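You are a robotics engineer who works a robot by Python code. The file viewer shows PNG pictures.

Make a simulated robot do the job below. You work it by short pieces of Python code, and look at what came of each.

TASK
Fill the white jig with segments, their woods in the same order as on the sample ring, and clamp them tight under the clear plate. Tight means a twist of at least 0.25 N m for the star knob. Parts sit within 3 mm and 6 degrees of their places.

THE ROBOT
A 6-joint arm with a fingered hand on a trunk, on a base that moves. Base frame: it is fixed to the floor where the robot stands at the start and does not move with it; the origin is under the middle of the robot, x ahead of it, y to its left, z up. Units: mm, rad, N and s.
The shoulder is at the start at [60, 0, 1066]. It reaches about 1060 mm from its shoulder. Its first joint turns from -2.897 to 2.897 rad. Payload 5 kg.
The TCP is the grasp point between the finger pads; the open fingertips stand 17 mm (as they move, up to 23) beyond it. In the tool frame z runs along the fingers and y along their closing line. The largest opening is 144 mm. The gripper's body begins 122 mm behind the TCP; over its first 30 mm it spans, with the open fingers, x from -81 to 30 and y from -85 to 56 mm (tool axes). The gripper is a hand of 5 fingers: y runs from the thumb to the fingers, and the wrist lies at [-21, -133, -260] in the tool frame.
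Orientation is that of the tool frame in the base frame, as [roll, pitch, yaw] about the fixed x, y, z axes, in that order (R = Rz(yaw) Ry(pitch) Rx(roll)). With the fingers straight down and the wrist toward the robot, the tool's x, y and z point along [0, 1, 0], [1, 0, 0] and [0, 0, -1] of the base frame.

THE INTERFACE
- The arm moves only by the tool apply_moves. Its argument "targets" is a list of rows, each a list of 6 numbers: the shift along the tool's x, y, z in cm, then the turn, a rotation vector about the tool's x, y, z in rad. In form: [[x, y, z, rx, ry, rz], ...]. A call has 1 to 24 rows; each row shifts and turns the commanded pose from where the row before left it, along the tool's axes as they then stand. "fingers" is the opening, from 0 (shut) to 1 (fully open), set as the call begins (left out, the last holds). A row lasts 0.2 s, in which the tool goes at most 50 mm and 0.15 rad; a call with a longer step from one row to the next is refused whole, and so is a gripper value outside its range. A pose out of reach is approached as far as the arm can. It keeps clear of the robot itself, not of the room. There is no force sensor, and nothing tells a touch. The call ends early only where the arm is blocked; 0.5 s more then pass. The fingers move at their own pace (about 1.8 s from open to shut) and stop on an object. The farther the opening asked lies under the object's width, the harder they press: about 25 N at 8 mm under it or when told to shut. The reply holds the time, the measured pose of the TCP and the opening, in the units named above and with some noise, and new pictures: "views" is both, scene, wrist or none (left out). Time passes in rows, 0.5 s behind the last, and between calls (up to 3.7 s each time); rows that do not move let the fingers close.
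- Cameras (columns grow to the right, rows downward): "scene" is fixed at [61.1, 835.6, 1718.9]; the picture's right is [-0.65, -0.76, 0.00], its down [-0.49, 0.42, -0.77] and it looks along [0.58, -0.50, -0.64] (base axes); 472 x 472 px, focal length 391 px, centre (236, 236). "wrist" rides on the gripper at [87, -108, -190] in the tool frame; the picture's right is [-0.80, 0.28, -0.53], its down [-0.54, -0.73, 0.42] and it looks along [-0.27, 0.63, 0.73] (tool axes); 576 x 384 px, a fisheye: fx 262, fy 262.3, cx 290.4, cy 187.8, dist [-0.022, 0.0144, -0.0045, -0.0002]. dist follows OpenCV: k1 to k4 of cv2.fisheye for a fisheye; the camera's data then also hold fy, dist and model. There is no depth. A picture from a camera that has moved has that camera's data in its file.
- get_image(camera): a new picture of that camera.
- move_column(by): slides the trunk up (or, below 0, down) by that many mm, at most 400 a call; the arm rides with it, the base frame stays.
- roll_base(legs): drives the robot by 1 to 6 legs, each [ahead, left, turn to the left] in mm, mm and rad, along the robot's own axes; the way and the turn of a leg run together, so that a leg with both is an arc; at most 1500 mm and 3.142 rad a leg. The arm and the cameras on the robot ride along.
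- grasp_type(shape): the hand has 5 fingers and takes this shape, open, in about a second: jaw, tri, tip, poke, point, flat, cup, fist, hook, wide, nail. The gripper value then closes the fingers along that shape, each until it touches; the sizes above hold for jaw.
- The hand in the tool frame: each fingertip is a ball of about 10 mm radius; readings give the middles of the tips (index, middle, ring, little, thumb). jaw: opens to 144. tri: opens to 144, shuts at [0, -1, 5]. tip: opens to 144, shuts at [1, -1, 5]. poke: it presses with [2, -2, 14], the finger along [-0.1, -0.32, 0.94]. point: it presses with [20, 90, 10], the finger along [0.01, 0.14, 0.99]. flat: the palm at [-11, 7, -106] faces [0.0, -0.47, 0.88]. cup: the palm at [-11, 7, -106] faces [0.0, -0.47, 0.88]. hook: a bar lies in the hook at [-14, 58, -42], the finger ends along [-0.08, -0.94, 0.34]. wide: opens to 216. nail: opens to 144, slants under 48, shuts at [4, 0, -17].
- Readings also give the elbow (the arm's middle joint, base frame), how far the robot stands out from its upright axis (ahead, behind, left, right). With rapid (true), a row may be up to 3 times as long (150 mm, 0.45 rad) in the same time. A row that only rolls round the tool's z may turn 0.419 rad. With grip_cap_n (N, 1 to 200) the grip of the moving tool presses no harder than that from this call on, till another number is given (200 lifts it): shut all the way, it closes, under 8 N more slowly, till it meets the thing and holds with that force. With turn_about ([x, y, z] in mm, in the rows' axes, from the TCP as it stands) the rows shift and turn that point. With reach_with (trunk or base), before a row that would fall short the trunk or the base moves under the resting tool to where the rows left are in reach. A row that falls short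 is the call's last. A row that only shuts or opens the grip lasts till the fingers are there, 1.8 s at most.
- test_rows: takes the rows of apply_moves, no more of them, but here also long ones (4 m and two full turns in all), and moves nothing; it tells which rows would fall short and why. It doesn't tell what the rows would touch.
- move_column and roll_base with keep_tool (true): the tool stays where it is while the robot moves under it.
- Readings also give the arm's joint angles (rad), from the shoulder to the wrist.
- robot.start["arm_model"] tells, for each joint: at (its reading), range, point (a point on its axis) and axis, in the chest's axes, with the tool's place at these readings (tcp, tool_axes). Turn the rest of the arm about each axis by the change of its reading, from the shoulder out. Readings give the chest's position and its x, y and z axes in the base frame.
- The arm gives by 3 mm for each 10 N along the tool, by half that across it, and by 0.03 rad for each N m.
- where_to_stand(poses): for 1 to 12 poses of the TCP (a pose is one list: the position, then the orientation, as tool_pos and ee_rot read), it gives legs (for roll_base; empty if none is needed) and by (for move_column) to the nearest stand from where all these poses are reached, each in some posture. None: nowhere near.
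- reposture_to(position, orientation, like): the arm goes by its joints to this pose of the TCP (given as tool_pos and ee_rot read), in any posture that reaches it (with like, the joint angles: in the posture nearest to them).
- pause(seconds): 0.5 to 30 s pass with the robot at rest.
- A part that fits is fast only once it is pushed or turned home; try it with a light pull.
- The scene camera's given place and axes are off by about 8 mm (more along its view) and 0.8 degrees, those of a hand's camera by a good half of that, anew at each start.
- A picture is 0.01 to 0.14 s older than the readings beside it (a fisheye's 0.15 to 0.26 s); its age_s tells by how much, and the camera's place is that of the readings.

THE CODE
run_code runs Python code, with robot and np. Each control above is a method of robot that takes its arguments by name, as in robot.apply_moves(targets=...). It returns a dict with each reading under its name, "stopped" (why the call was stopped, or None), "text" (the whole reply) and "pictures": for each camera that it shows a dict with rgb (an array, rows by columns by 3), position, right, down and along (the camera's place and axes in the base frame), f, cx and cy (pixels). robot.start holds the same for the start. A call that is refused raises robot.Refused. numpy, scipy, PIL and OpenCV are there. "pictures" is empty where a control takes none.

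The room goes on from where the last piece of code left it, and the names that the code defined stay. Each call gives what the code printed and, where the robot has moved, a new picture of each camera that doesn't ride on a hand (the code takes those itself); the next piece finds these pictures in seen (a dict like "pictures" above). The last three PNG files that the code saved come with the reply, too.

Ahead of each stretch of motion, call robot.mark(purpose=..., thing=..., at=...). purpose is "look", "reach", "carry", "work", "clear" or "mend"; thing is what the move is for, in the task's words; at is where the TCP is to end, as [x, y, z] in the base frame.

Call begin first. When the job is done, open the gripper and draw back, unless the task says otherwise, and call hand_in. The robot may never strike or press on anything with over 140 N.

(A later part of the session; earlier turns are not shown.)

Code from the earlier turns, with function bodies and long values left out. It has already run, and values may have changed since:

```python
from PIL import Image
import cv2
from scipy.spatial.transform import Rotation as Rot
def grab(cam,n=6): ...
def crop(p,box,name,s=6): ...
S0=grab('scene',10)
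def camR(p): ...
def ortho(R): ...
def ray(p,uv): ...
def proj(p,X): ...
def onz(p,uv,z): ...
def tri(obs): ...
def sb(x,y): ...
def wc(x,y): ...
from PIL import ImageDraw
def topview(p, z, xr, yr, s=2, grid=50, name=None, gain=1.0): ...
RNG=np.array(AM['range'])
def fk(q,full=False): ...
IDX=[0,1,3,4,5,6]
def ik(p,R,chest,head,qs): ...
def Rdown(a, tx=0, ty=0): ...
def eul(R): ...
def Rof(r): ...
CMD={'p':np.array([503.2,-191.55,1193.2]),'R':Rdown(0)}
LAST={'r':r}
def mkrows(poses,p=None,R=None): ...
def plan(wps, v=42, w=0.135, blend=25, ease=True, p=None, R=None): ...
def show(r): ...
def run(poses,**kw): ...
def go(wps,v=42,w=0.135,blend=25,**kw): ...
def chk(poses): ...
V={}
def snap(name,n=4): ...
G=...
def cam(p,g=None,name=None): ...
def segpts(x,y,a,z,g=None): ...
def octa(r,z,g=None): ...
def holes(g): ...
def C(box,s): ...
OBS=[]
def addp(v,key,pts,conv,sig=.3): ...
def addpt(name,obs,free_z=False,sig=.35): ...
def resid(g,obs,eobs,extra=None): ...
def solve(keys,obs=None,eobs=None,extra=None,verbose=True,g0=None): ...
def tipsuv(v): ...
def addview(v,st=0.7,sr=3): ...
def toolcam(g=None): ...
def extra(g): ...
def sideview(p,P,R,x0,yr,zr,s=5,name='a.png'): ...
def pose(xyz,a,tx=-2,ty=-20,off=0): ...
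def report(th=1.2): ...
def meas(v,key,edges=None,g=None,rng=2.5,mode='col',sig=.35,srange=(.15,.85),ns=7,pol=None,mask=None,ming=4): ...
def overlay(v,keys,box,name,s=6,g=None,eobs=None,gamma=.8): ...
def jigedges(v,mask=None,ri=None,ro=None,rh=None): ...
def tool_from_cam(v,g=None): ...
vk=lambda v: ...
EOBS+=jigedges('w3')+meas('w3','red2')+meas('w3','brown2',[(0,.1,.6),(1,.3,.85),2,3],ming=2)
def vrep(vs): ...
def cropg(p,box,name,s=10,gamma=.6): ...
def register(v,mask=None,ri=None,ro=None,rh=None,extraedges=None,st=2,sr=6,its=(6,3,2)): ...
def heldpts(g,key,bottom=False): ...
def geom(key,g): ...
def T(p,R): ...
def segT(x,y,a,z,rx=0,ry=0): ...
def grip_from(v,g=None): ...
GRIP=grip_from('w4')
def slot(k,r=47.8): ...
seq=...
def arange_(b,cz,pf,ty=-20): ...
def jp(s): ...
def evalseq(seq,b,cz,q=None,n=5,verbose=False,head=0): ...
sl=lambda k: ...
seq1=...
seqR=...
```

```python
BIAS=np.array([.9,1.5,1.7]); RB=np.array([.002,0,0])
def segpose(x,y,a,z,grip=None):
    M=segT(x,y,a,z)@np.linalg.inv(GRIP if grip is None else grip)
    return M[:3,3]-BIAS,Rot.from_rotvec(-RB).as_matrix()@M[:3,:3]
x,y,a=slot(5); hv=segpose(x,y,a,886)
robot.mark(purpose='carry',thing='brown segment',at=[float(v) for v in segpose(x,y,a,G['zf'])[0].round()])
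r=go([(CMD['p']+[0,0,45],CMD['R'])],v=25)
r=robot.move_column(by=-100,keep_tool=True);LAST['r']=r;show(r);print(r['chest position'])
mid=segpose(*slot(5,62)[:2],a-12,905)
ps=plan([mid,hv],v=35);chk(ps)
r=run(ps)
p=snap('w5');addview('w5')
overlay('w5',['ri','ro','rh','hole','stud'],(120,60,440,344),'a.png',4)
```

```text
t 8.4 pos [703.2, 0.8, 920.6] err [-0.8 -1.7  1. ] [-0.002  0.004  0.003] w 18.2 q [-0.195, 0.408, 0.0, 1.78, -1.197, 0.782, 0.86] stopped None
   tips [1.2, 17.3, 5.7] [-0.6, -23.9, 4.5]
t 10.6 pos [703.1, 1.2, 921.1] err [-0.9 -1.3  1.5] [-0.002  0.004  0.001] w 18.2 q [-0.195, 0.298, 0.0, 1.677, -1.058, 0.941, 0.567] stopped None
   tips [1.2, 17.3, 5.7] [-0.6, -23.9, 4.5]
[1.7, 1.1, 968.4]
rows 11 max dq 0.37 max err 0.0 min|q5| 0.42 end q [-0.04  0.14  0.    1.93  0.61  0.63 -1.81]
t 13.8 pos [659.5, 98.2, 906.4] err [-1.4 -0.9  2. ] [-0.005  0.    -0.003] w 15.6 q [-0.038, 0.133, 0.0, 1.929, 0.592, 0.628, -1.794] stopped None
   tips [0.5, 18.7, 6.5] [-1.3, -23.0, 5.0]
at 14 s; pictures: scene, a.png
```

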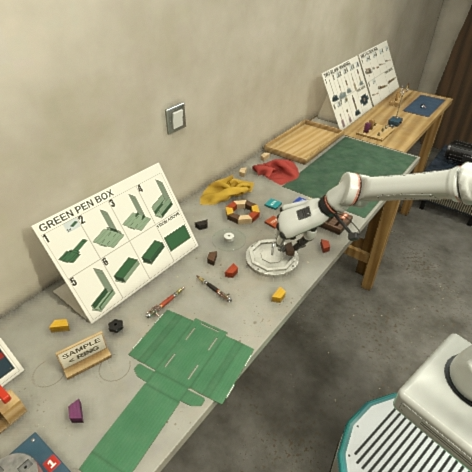

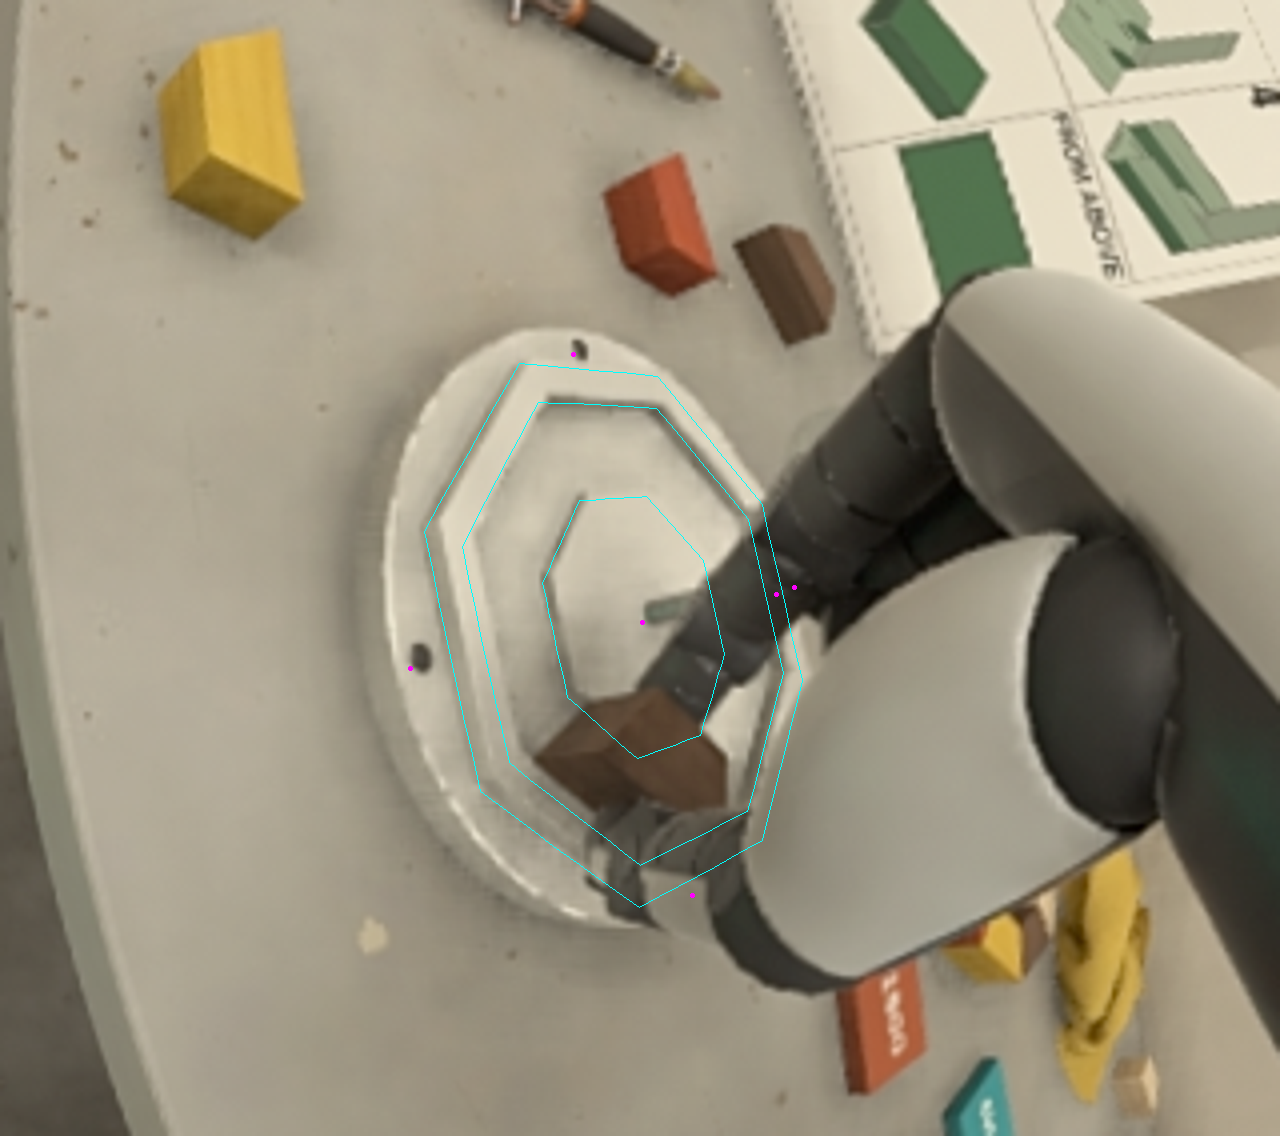

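```python
c=C((120,60),4)
def polymask(pts):
    m=np.zeros((384,576),np.uint8); cv2.fillPoly(m,[np.array(pts).round().astype(np.int32)],1); return m>0
HM=polymask([c(*q) for q in [(925,300),(990,250),(1100,265),(1900,600),(1900,1300),(1280,1300),(1120,860),(830,1015),(700,965),(570,905),(565,830),(515,760),(565,700),(625,672),(760,480)]])
def blob(v,X,rng=5,rad=2.0,pol=-1):
    p=cam(V[v],G,v); uv=proj(p,X); im=V[v]['rgb'].astype(np.float32).mean(2)
    d=pol*(cv2.GaussianBlur(im,(0,0),rad*.6)-cv2.GaussianBlur(im,(0,0),rad*1.6))
    u,w=int(round(uv[0])),int(round(uv[1])); 
    if not(rng+2<u<574-rng and rng+2<w<382-rng) or HM[w,u] or np.hypot(u-290,w-188)>278: return None
    s=d[w-rng:w+rng+1,u-rng:u+rng+1]; j,i=np.unravel_index(s.argmax(),s.shape); j+=w-rng;i+=u-rng
    if d[j,i]<1.5: return None
    return np.array([i+.5*(d[j,i-1]-d[j,i+1])/(d[j,i-1]-2*d[j,i]+d[j,i+1]),j+.5*(d[j-1,i]-d[j+1,i])/(d[j-1,i]-2*d[j,i]+d[j+1,i])])
addp('w5','hole',{1:(580,349),2:(421,658)},c,.6);addp('w5','ptA',{0:(372,936)},c,.4);addp('w5','ptK',{0:(511,954)},c,.4);addp('w5','ptJ',{0:(322,407)},c,.4)
addp('w5','ptPen',{0:(720,96)},c,.7);addp('w5','ptD',{0:(747,70)},c,.5);addp('w5','ptC',{0:(782,1097)},c,.5)
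addp('w5','yellow1',{0:(303,200),1:(277,29),2:(199,45),3:(211,154)},c,.5);addp('w5','yellow1_b',{0:(254,240),3:(169,197),2:(158,95)},c,.5)
addp('w5','red1',{0:(717,273),1:(681,153)},c,.6)
solve(vk('w5'),[o for o in OBS if o[0]=='w5' and 'yellow' not in o[1]],[],verbose=False)
solve(['yellow1x','yellow1y','yellow1a'],[o for o in OBS if 'yellow' in o[1]],[])
def segedges(v,k,rng=2,mask=None,ming=4):
    # top edges plus the bottom edges that face the camera
    P=geom(k,G); cp=cam(V[v],G,v)['position']; vis=[]
    for i in range(4):
        d=P[(i+1)%4]-P[i]; n=np.array([d[1],-d[0],0]);n/=np.linalg.norm(n); w=cp-P[i]
        if n@w/np.linalg.norm(w)>.2: vis.append(i)
    return meas(v,k,rng=rng,mask=mask,ming=ming)+meas(v,k+'_b',vis,rng=rng,mask=mask,ming=ming,sig=.5)
EOBS+=jigedges('w5',HM)+segedges('w5','yellow1')+segedges('w5','red1')+segedges('w5','brown1')+segedges('w0','yellow1')
BAK=lambda vs:[k for k in G if not k.startswith('hd') and ('_' not in k or k.split('_')[0] in vs)]
solve(BAK(['w0','w1','w2','w3','w5']),[o for o in OBS if o[0]!='w4'],extra=extra)
vrep(['w0','w1','w2','w3','w5'])
def held_init(v,grip=None):
    M=T(*tool_from_cam(v))@(GRIP if grip is None else grip); z=M[:3,2]; rv=np.cross([0,0,1],z); Rr=Rot.from_rotvec(rv).as_matrix(); Rz=Rr.T@M[:3,:3]
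    G.update(hdx=M[0,3],hdy=M[1,3],hdz=M[2,3]-G['H']/2,hda=np.degrees(np.arctan2(Rz[1,0],Rz[0,0])),hdrx=np.degrees(rv[0]),hdry=np.degrees(rv[1]))
    print('pred',[round(float(G[k]),1) for k in HK])
HK=['hdx','hdy','hdz','hda','hdrx','hdry']
e4=register('w4',extraedges=lambda rng:meas('w4','red2',rng=rng),its=(2,))
G.update(hdx=G['brown2x'],hdy=G['brown2y'],hda=G['brown2a'],hdz=G['zt'],hdrx=0.,hdry=0.);GRIP=grip_from('w4');print(GRIP.round(3))
held_init('w5');print(slot(5))
overlay('w5',['hd','hd_b','ri','rh'],(220,190,340,310),'b.png',10,gamma=.6)
```

```text
rms 0.69 n 14 yellow1x=559.9(0.2) yellow1y=238.5(0.3) yellow1a=16.1(0.6)
rms 0.67 n 1746 zt=858.9(1.4) L=24.4(0.1) W=23.5(0.1) H=21.3(0.2) jx=692.3(1.0) jy=140.6(0.9) ja=12.5(0.2) ri=60.5(0.2) ro=70.7(0.2) zr=879.7(1.4) rh=34.6(0.1) zh=877.2(1.4) zf=873.3(1.4) rhole=77.5(0.2) ahole=-0.2(0.1) zs=926.1(1.5) w0=2.4(0.9) s0=4.8(5.0) w1=-4.9(0.9) s1=1.7(4.1) w2=-3.7(1.4) s2=3.3(4.5) w3=5.5(2.9) s3=9.2(3.1) w4=1.5(1.8) s4=-2.9(4.0) w5=10.6(2.9) s5=-8.9(4.0) brown2x=702.0(0.9) brown2y=1.4(0.8) brown2a=164.9(0.4) red2x=615.2(0.8) red2y=-31.9(0.8) red2a=50.3(0.4) yellow1x=558.9(1.2) yellow1y=242.0(1.0) yellow1a=15.9(0.5) red1x=722.5(1.3) red1y=282.1(1.2) red1a=17.3(0.6) brown1x=810.6(1.4) brown1y=293.1(1.4) brown1a=220.4(0.8) ptHubz=881.2(1.8) ptPenz=865.8(2.0) ptRedTz=866.5(2.1) ptTealz=866.2(2.2) ptCrz=877.0(3.0) ptMatz=856.8(3.8)
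w0 [0.1, -0.1, -0.3, 0.5, 0.1, 3.2] tool-cmd [1.8 1.7 0.3] [ 0.0021 -0.0012 -0.0005] read-cmd [ 0.1  0.1 -0.1]
w1 [-2.1, -0.2, 0.7, 0.5, 0.6, -2.3] tool-cmd [0.3 1.5 1. ] [0.0033 0.0004 0.0001] read-cmd [-0.9 -1.9  1.9]
w2 [0.9, 0.3, -0.1, -2.2, -6.4, -1.5] tool-cmd [0.7 1.5 1.7] [0.0053 0.0012 0.0022] read-cmd [ 0.4 -1.   2.7]
w3 [0.3, -0.7, -0.2, 0.8, 0.2, 4.9] tool-cmd [1.  1.9 2.2] [ 0.0014  0.0013 -0.0017] read-cmd [-0.9 -0.5  3.2]
w5 [-0.7, 0.3, -0.1, 1.9, 1.2, 0.3] tool-cmd [-0.2  0.2  0.4] [-0.0003 -0.0025 -0.002 ] read-cmd [-1.4 -0.9  2. ]
w4 rms 1.16 139
w4 [-0.4, 1.0, -0.7, 4.3, -4.7, -3.0] tool-cmd [0.7 2.1 2.6] [0.0034 0.008  0.0061] read-cmd [-0.4 -0.1  5.2]
[[-2.000e-03 -9.400e-01 -3.410e-01 -8.730e-01]
 [-1.000e+00 -7.000e-03  2.600e-02 -2.004e+00]
 [-2.700e-02  3.410e-01 -9.400e-01  8.463e+00]
 [ 0.000e+00  0.000e+00  0.000e+00  1.000e+00]]
pred [662.9, 95.8, 886.4, -122.8, -0.1, -0.2]
(np.float64(666.6363423522862), np.float64(100.29390302946561), np.float64(237.51138148630204))
at 14 s; pictures: b.png
```

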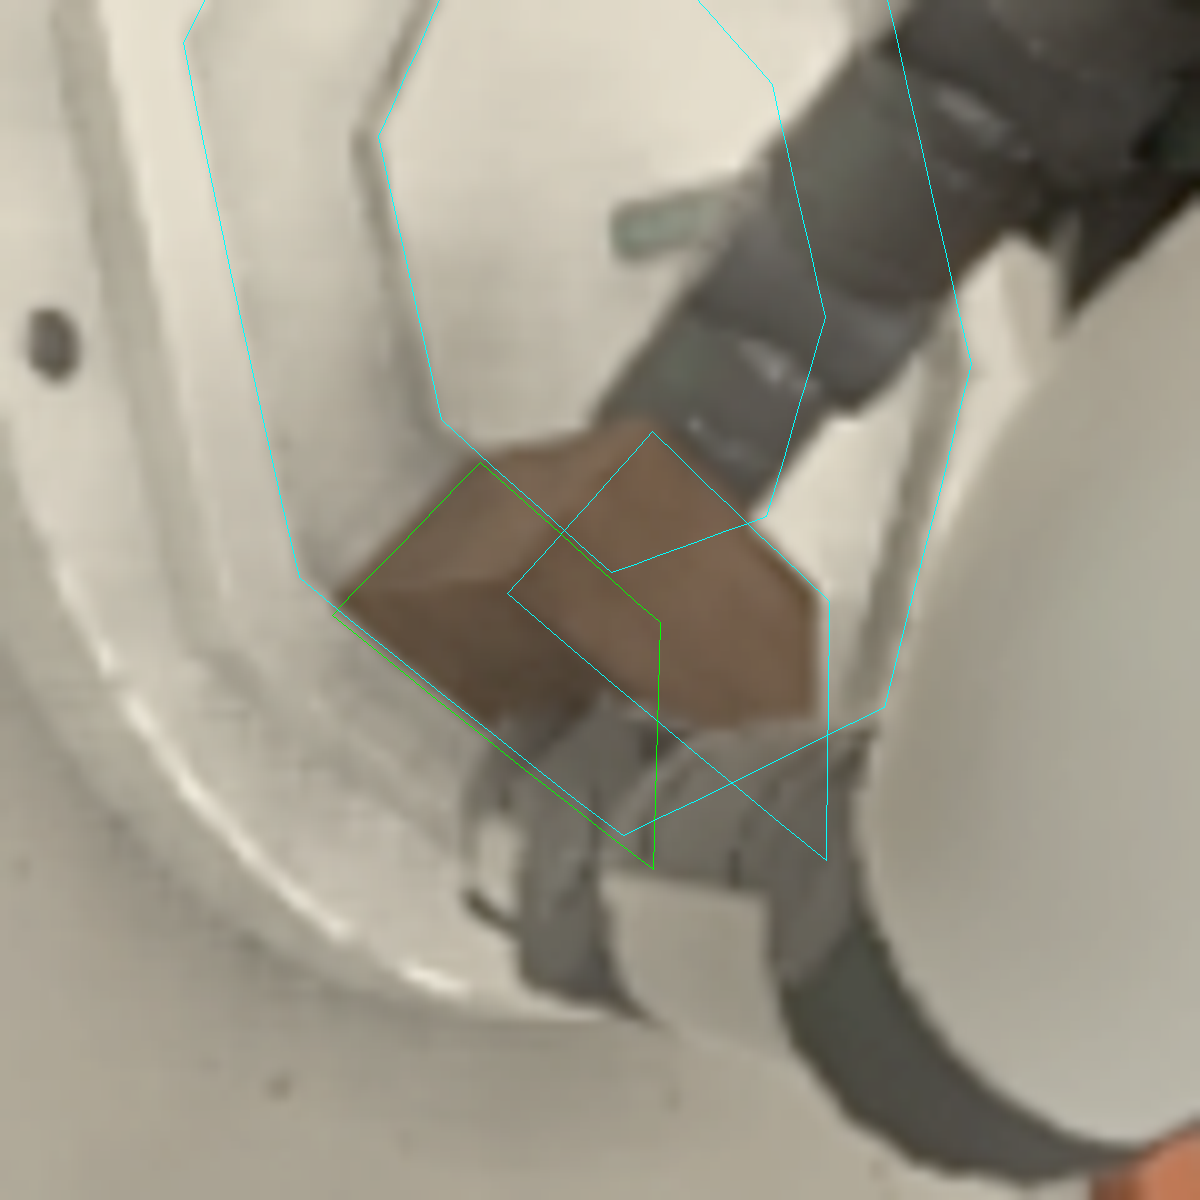

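```python
def tipmid(r): return (np.array(r['fingertips'][0])+np.array(r['fingertips'][4]))/2
def shifted(grip,r0,r1):
    M=grip.copy(); M[:3,3]+=tipmid(r1)-tipmid(r0); return M
def fit_held(v,grip=None,top=[(0,.05,.45),(1,.5,.9),2,3],bot=[(0,.05,.4),3],sz=.4,st=2.,name='b.png',init=True,keys=None,O=[],box=(220,190,340,310),its=(3,2,1.5)):
    if init: held_init(v,grip)
    z0,rx0,ry0=G['hdz'],G['hdrx'],G['hdry']
    ex=lambda g:np.array([(g['hdz']-z0)/sz,(g['hdrx']-rx0)/st,(g['hdry']-ry0)/st])
    for rng in its:
        e=meas(v,'hd',top,ming=1.5,rng=rng)+meas(v,'hd_b',bot,ming=1.5,rng=rng)
        solve(keys or HK,O,e,extra=ex,verbose=rng==its[-1])
    overlay(v,['hd','hd_b'],box,name,10,eobs=e,gamma=.6)
    return grip_from(v)
G5=fit_held('w5',shifted(GRIP,V['w4']['r'],V['w5']['r']));print(G5.round(3))
def slot_err(k,r=47.8,key='hd'):
    x,y,a=slot(k,r); n=np.array([np.cos(np.radians(a)),np.sin(np.radians(a))]);t=np.array([-n[1],n[0]]); d=np.array([G[key+'x']-x,G[key+'y']-y])
    print('slot',k,'radial %.1f tang %.1f yaw %.1f'%(d@n,d@t,(G[key+'a']-a+180)%360-180),'above floor %.1f'%(G.get(key+'z',G['zf'])-G['zf']))
slot_err(5)
P,R=tool_from_cam('w5');print([ (P+R@np.array(V['w5']['r']['fingertips'][i])).round(1) for i in (0,4)])
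```

```text
pred [663.5, 96.7, 886.7, -122.8, -0.1, -0.2]
rms 0.43 n 45 hdx=661.8(0.5) hdy=96.8(0.2) hdz=886.6(0.4) hda=-123.2(0.8) hdrx=0.1(0.6) hdry=0.7(0.6)
[[ 3.000e-03 -9.350e-01 -3.550e-01  5.300e-01]
 [-9.990e-01 -1.500e-02  3.100e-02 -1.725e+00]
 [-3.400e-02  3.540e-01 -9.340e-01  7.810e+00]
 [ 0.000e+00  0.000e+00  0.000e+00  1.000e+00]]
slot 5 radial 5.5 tang -2.3 yaw -0.7 above floor 13.3
[array([672.3, 114.3, 899. ]), array([651. ,  78.4, 899.9])]
at 14 s; pictures: b.png
```

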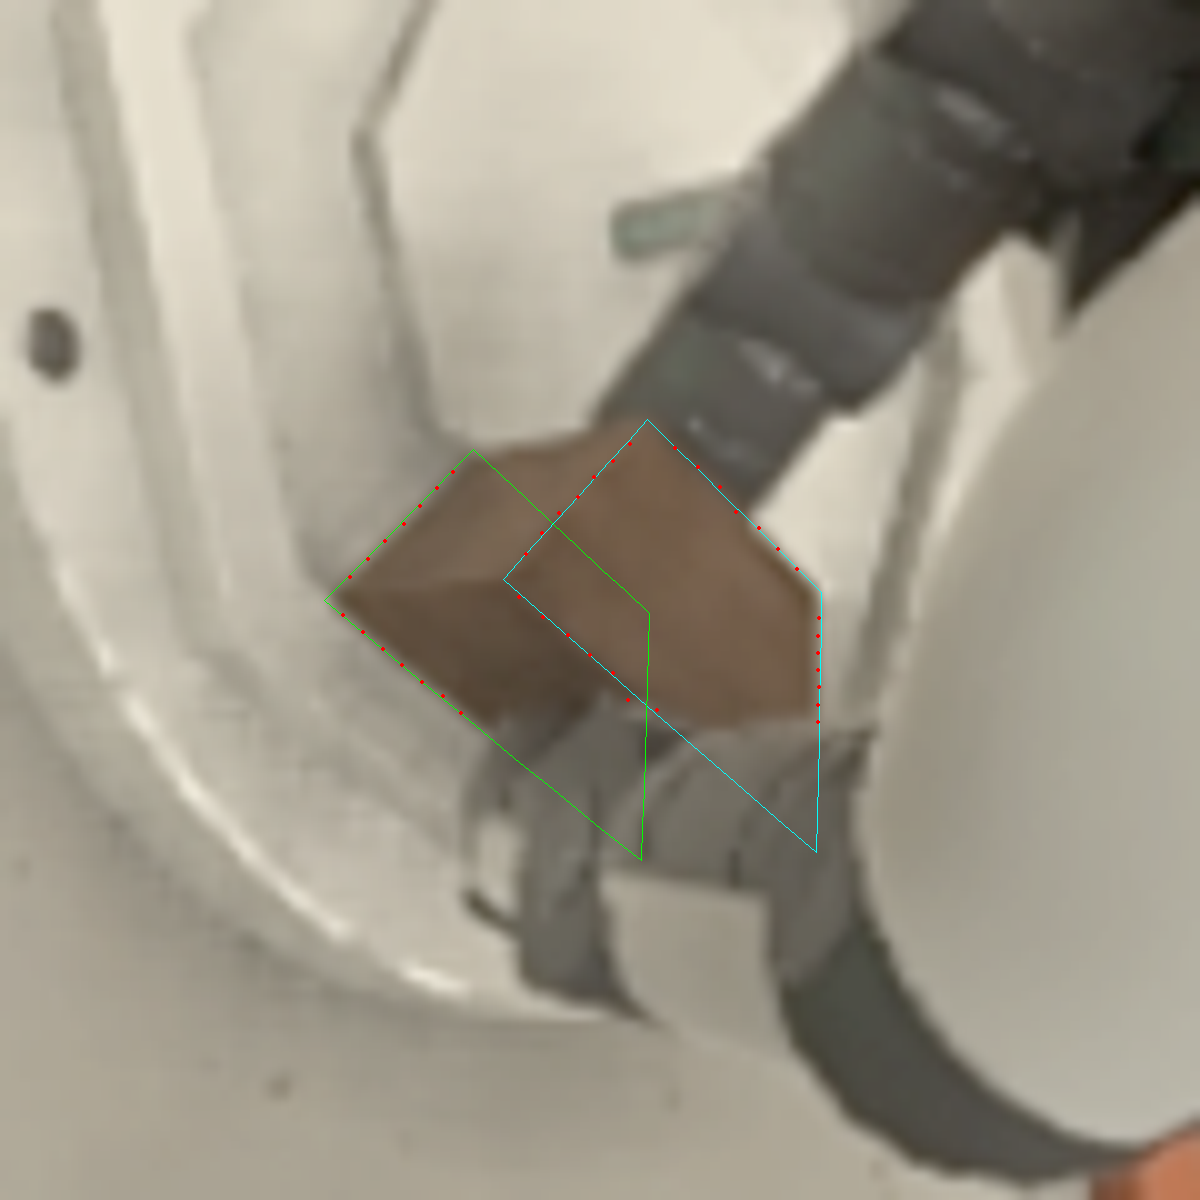

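```python
def corr(k,r,z,tang=0,level=True):
    # commanded pose that takes the held segment (as last fitted) to slot k
    x,y,a=slot(k,r); x-=tang*np.sin(np.radians(a)); y+=tang*np.cos(np.radians(a))
    cur=segT(G['hdx'],G['hdy'],G['hda'],G['hdz'],G['hdrx'] if level else 0,G['hdry'] if level else 0)
    M=segT(x,y,a,z)@np.linalg.inv(cur)@T(CMD['p'],CMD['R']); return M[:3,3],M[:3,:3]
r=go([corr(5,47.7,882,level=False)],v=5)
def reg2(v,segs=(),ri=None,ro=None,rh=None,its=(5,2.5,2),mask=None,spots=True):
    mask=HM if mask is None else mask
    addview(v,2,6)
    for rng in its:
        e=meas(v,'ri',ri,pol=1,mask=mask,rng=rng)+meas(v,'ro',ro,pol=-1,mask=mask,rng=rng)+meas(v,'rh',rh,pol=-1,mask=mask,ming=3,rng=rng)
        for k in segs: e+=segedges(v,k,rng,mask)
        O=[]
        if spots and rng<3:
            for k,pol,rad in[('ptA',1,3),('ptK',-1,1.3),('ptJ',-1,1.3),('ptC',-1,1.5)]:
                uv=blob(v,geom(k,G)[0],3,rad,pol)
                if uv is not None: O.append((v,k,0,uv,.5))
        s=solve(vk(v),O+[o for o in OBS if o[0]==v],e,verbose=False)
    print(v,'rms',np.sqrt(np.mean(s.fun**2)).round(2),len(s.fun),[o[1] for o in O]); vrep([v]); return e,O
p=snap('w6'); e,O=reg2('w6',['yellow1','red1','brown1'])
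G6=fit_held('w6',shifted(G5,V['w5']['r'],V['w6']['r']));slot_err(5)
overlay('w6',['ri','ro','rh','hole','stud','yellow1','red1','hd_b'],(120,60,440,344),'a.png',4,eobs=e)
```

```text
t 14.9 pos [664.4, 102.1, 901.1] err [-1.4 -0.5  1.3] [-0.002 -0.001 -0.002] w 17.6 q [-0.04, 0.155, 0.0, 1.915, 0.613, 0.632, -1.822] stopped None
   tips [0.5, 18.7, 6.5] [-1.6, -23.1, 4.4]
w6 rms 0.71 216 ['ptA', 'ptK', 'ptJ', 'ptC']
w6 [-2.5, 1.4, -1.6, 5.4, 3.9, -0.9] tool-cmd [-0.6  1.2  0. ] [ 0.0039 -0.0038  0.0012] read-cmd [-1.4 -0.5  1.3]
pred [666.3, 101.3, 881.9, -122.3, 0.3, 0.6]
rms 0.88 n 45 hdx=665.3(0.5) hdy=101.1(0.2) hdz=882.1(0.4) hda=-118.4(0.9) hdrx=-3.8(0.7) hdry=1.1(0.6)
slot 5 radial 0.0 tang -1.6 yaw 4.1 above floor 8.9
at 15 s; pictures: scene, b.png, a.png
```

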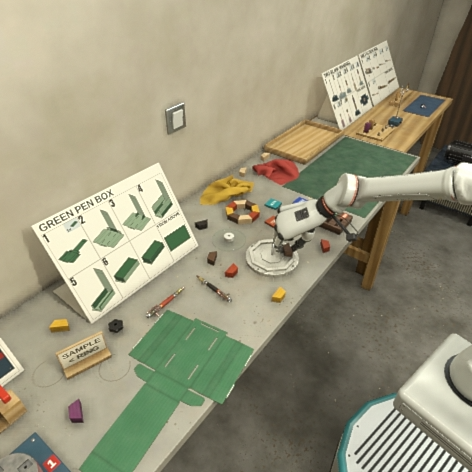

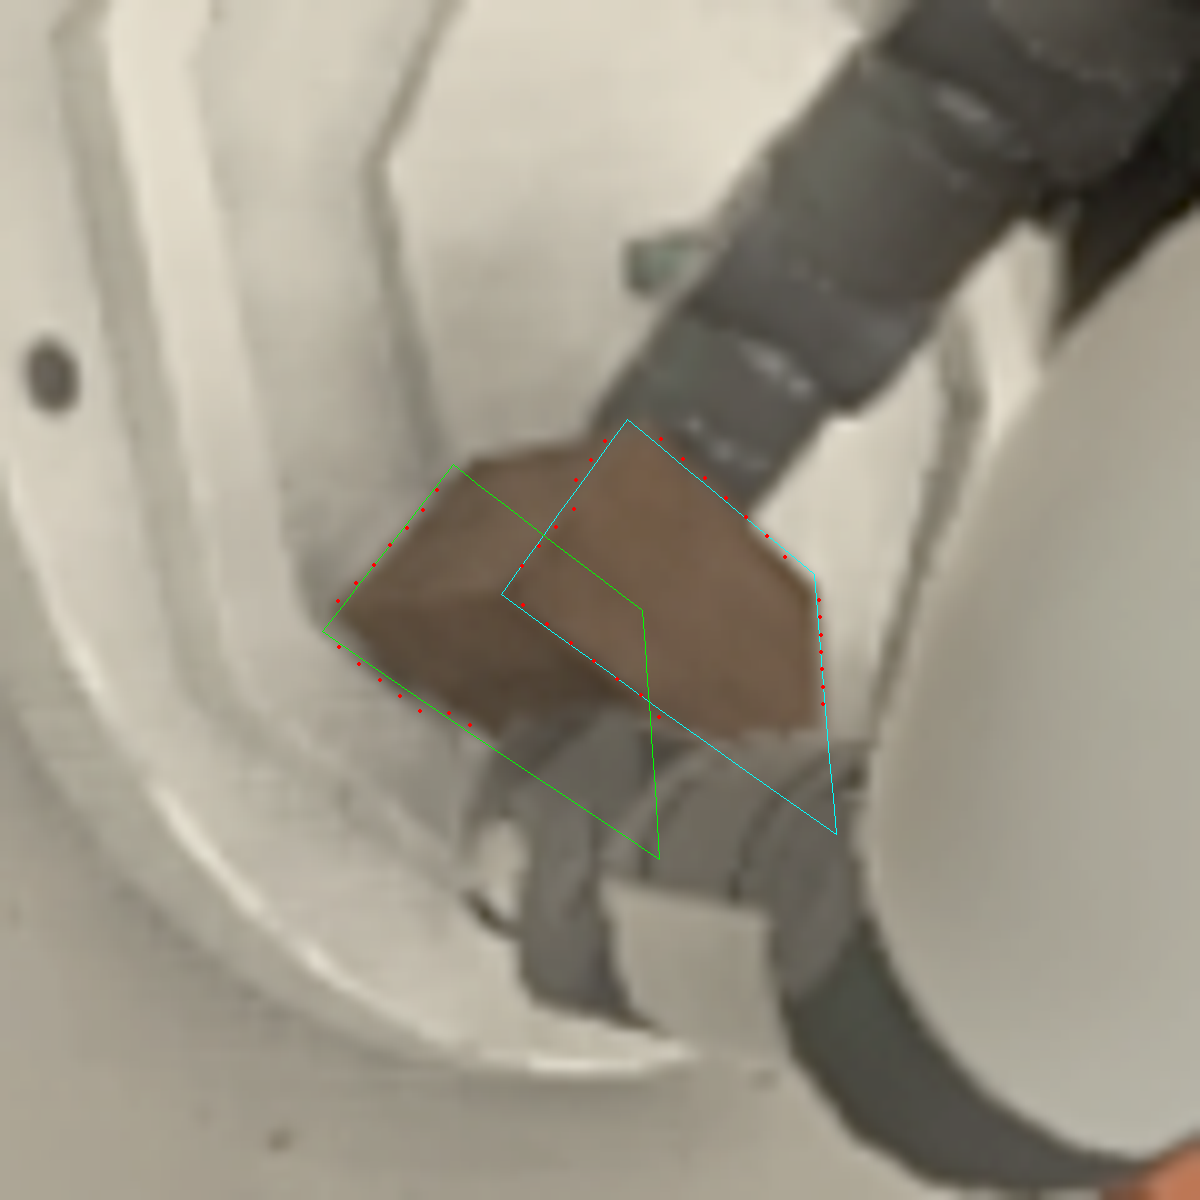

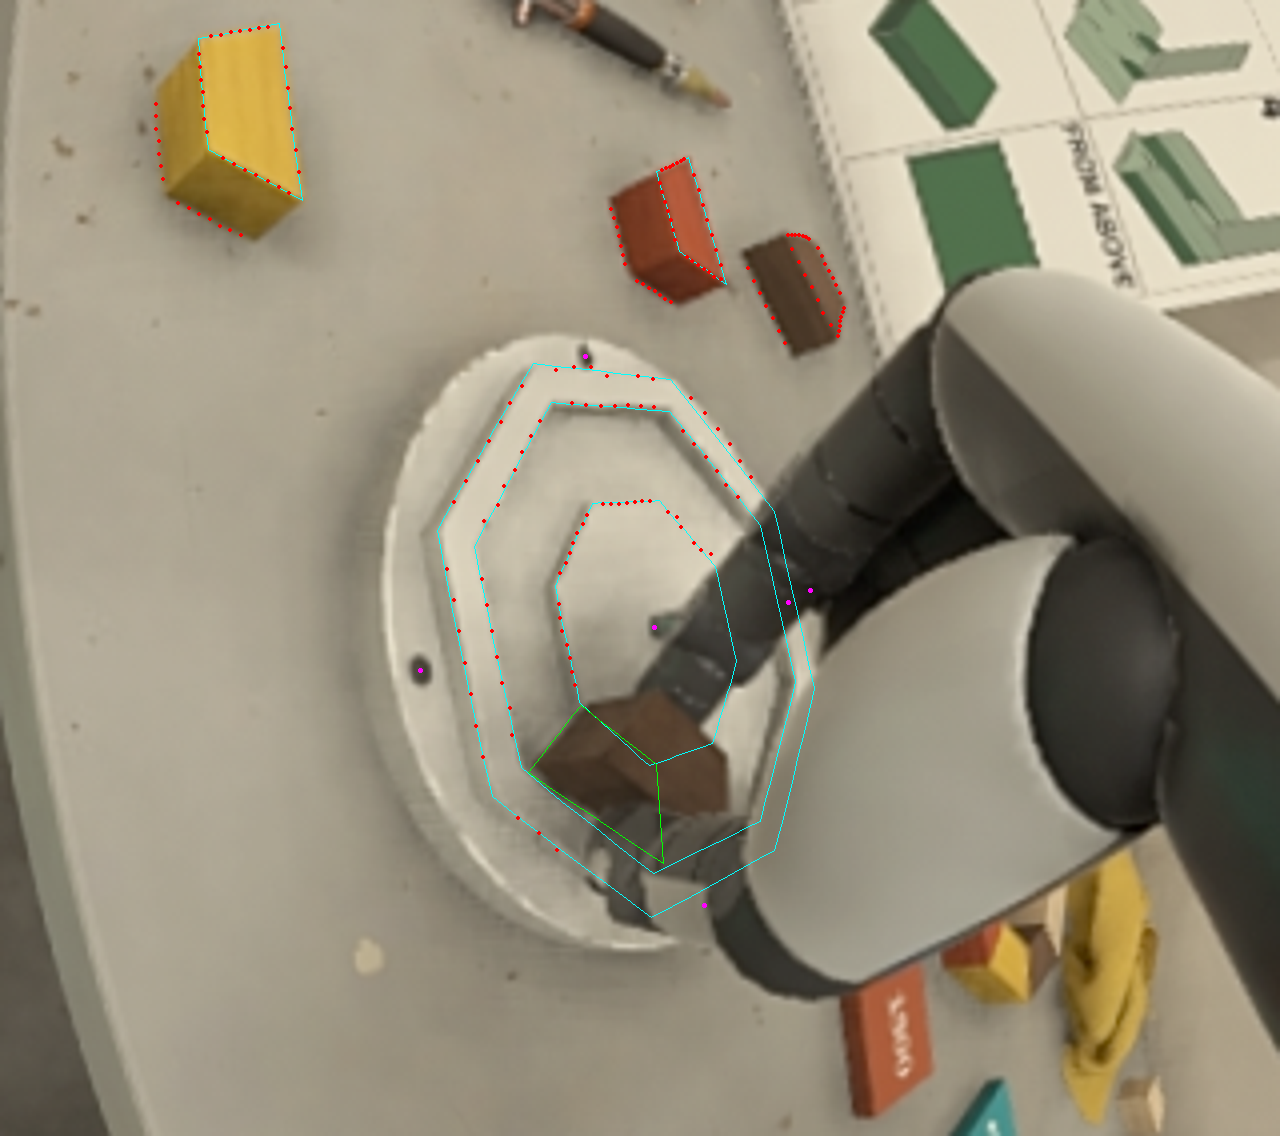

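```python
def strip(vs,box,name,s=9,gamma=.6,grid=True):
    ims=[]
    for v in vs:
        im=Image.fromarray((255*(V[v]['rgb']/255.)**gamma).astype(np.uint8)).crop(box); im=im.resize((im.width*s,im.height*s),Image.BICUBIC); d=ImageDraw.Draw(im)
        if grid:
            for u in range(0,im.width,10*s):
                for w in range(0,im.height,10*s): d.point([(u,w),(u+1,w),(u,w+1),(u+1,w+1)],fill=(0,255,255))
        ims.append(im)
    o=Image.new('RGB',(sum(i.width for i in ims),ims[0].height))
    for n,i in enumerate(ims): o.paste(i,(n*i.width,0))
    o.save(name)
strip(['w4','w5','w6'],(245,220,310,290),'a.png',9)
g=dict(G); held_init('w6',shifted(G5,V['w5']['r'],V['w6']['r'])); overlay('w6',['hd','hd_b'],(220,190,340,310),'b.png',10,gamma=.6)
```

```text
pred [666.3, 101.3, 881.9, -122.3, 0.3, 0.6]
at 15 s; pictures: a.png, b.png
```

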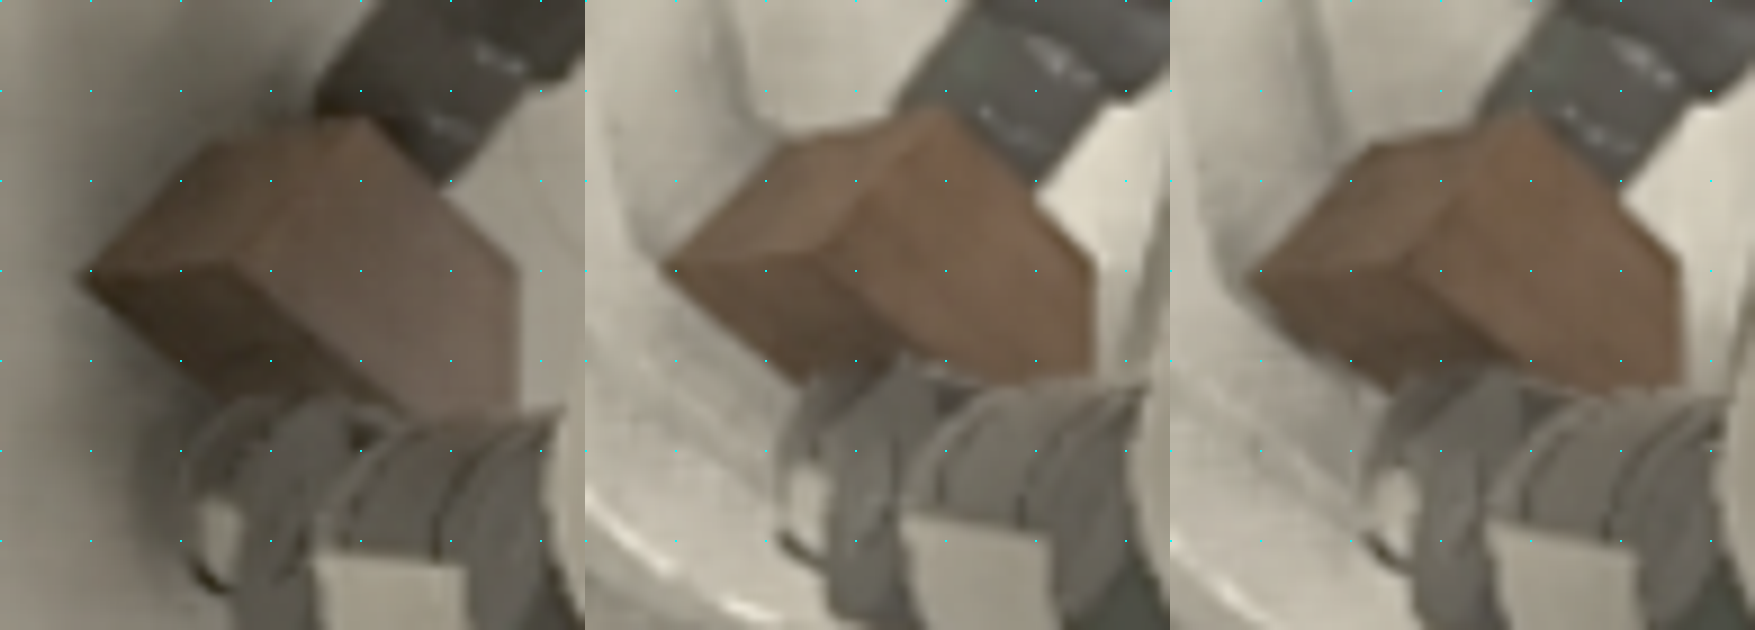

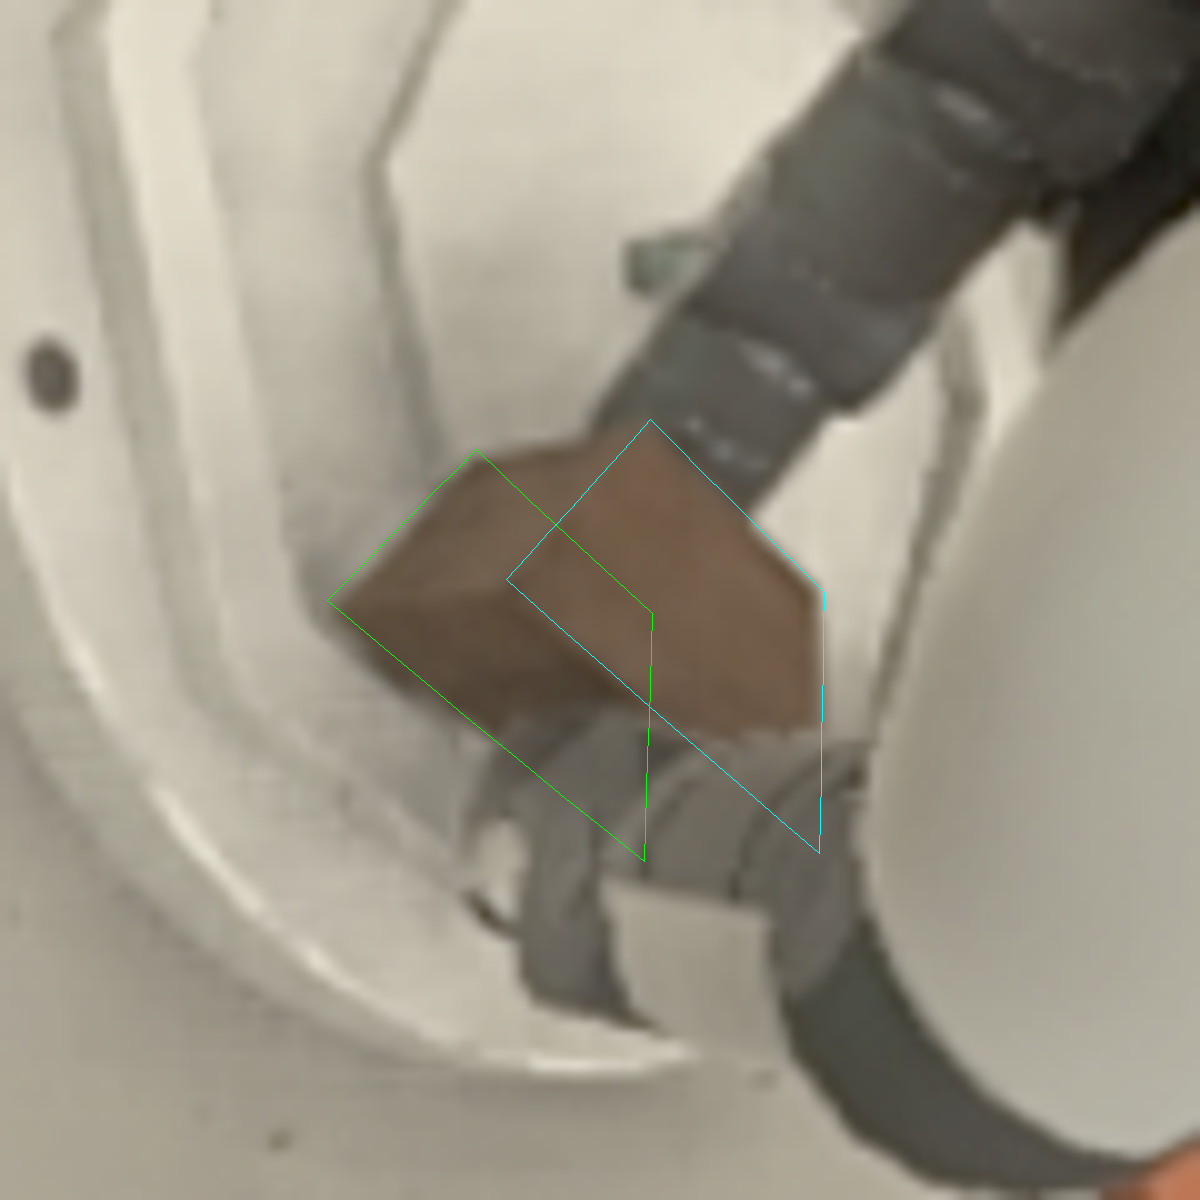

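```python
c=C((220,190),10)
O=[('w6','hd_b',0,np.array(c(332,611)),.5),('w6','hd_b',3,np.array(c(470,459)),.5),('w6','hd',3,np.array(c(643,420)),.5),('w6','hd',2,np.array(c(818,588)),.5),('w6','hd',0,np.array(c(508,590)),.5)]
G6=fit_held('w6',shifted(G5,V['w5']['r'],V['w6']['r']),bot=[3],st=.7,O=O,its=(1.5,1.5));slot_err(5)
```

```text
pred [666.3, 101.3, 881.9, -122.3, 0.3, 0.6]
rms 0.52 n 47 hdx=666.3(0.5) hdy=101.2(0.2) hdz=881.8(0.4) hda=-120.8(0.5) hdrx=-0.5(0.5) hdry=0.8(0.4)
rms 0.41 n 47 hdx=666.3(0.5) hdy=101.1(0.2) hdz=881.7(0.4) hda=-120.7(0.5) hdrx=-0.4(0.5) hdry=0.9(0.4)
slot 5 radial -0.5 tang -0.7 yaw 1.8 above floor 8.5
at 15 s; pictures: b.png
```

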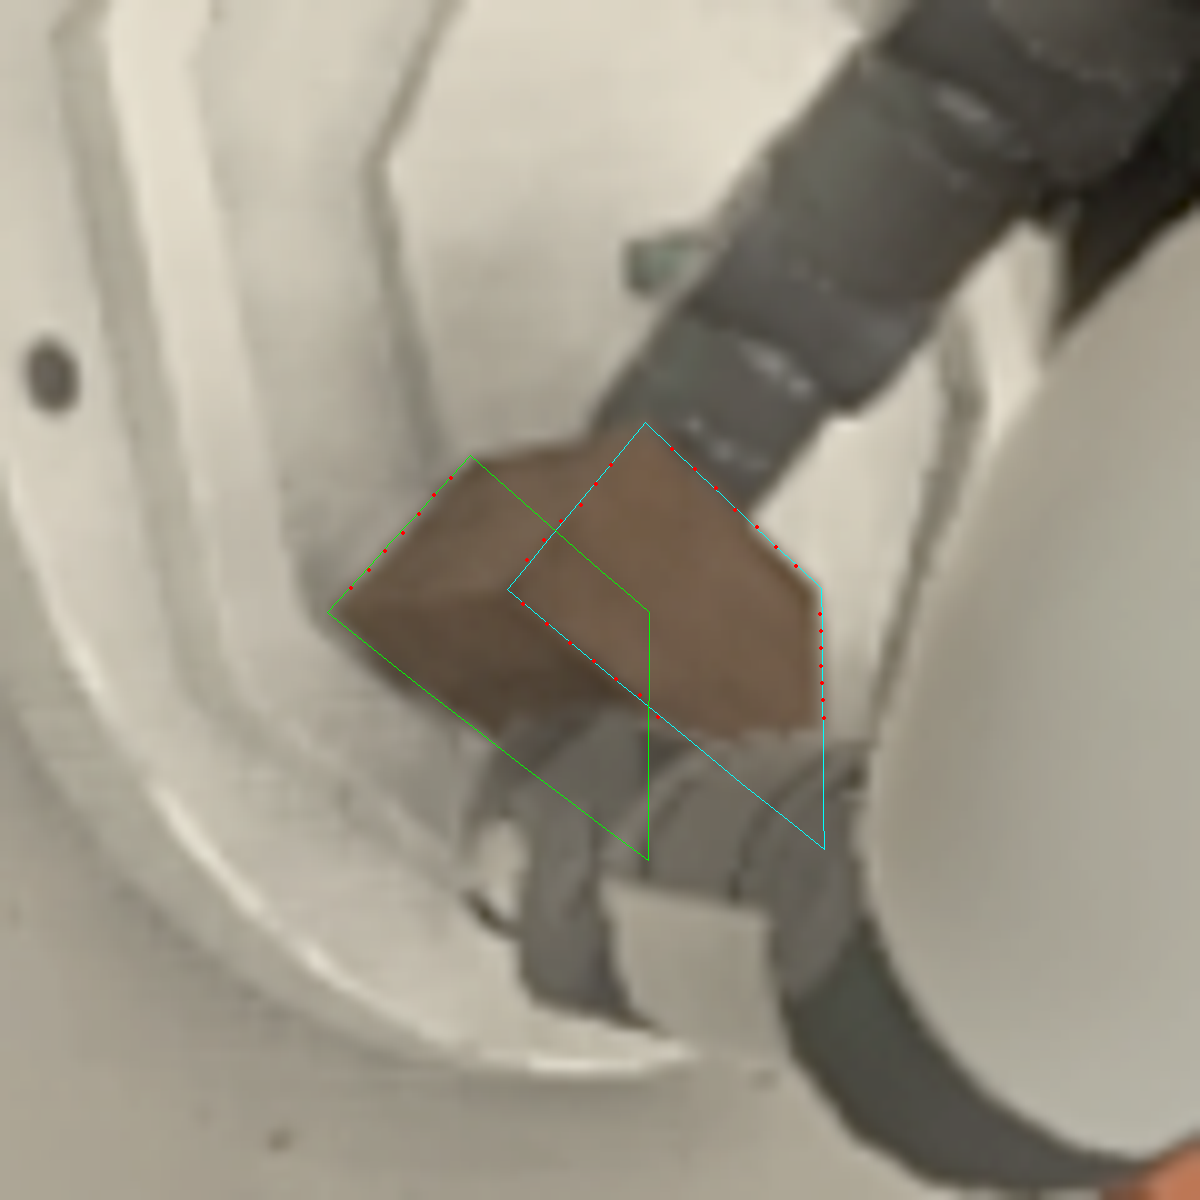

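```python
t1=corr(5,47.5,881,level=False);t2=corr(5,47.5,G['zf']+2.8,level=False)
r=run([t1,((t1[0]+t2[0])/2,t2[1]),t2])
p=snap('w7'); e,O=reg2('w7',['yellow1','red1','brown1'])
G7=fit_held('w7',shifted(G6,V['w6']['r'],V['w7']['r']),bot=[3],st=1,its=(2,1.5));slot_err(5)
strip(['w6','w7'],(235,210,320,300),'a.png',9)
```

```text
t 15.9 pos [665.0, 102.2, 897.0] err [-1.3  0.1  2.9] [ 0.002 -0.     0.001] w 17.0 q [-0.045, 0.155, 0.0, 1.925, 0.616, 0.6, -1.789] stopped None
   tips [1.2, 17.4, 5.6] [-1.6, -23.1, 4.4]
w7 rms 0.7 214 ['ptA', 'ptK', 'ptJ', 'ptC']
w7 [-1.7, 0.6, -1.2, 2.5, 0.5, 3.3] tool-cmd [-0.9  0.6  2. ] [ 0.0045 -0.0015  0.0028] read-cmd [-1.3  0.1  2.9]
pred [665.7, 99.7, 878.4, -122.4, -0.3, 1.1]
rms 0.56 n 38 hdx=666.7(0.5) hdy=99.9(0.2) hdz=878.4(0.4) hda=-123.0(0.9) hdrx=-0.4(0.6) hdry=0.5(0.5)
slot 5 radial 0.3 tang 0.2 yaw -0.6 above floor 5.1
at 16 s; pictures: scene, b.png, a.png
```

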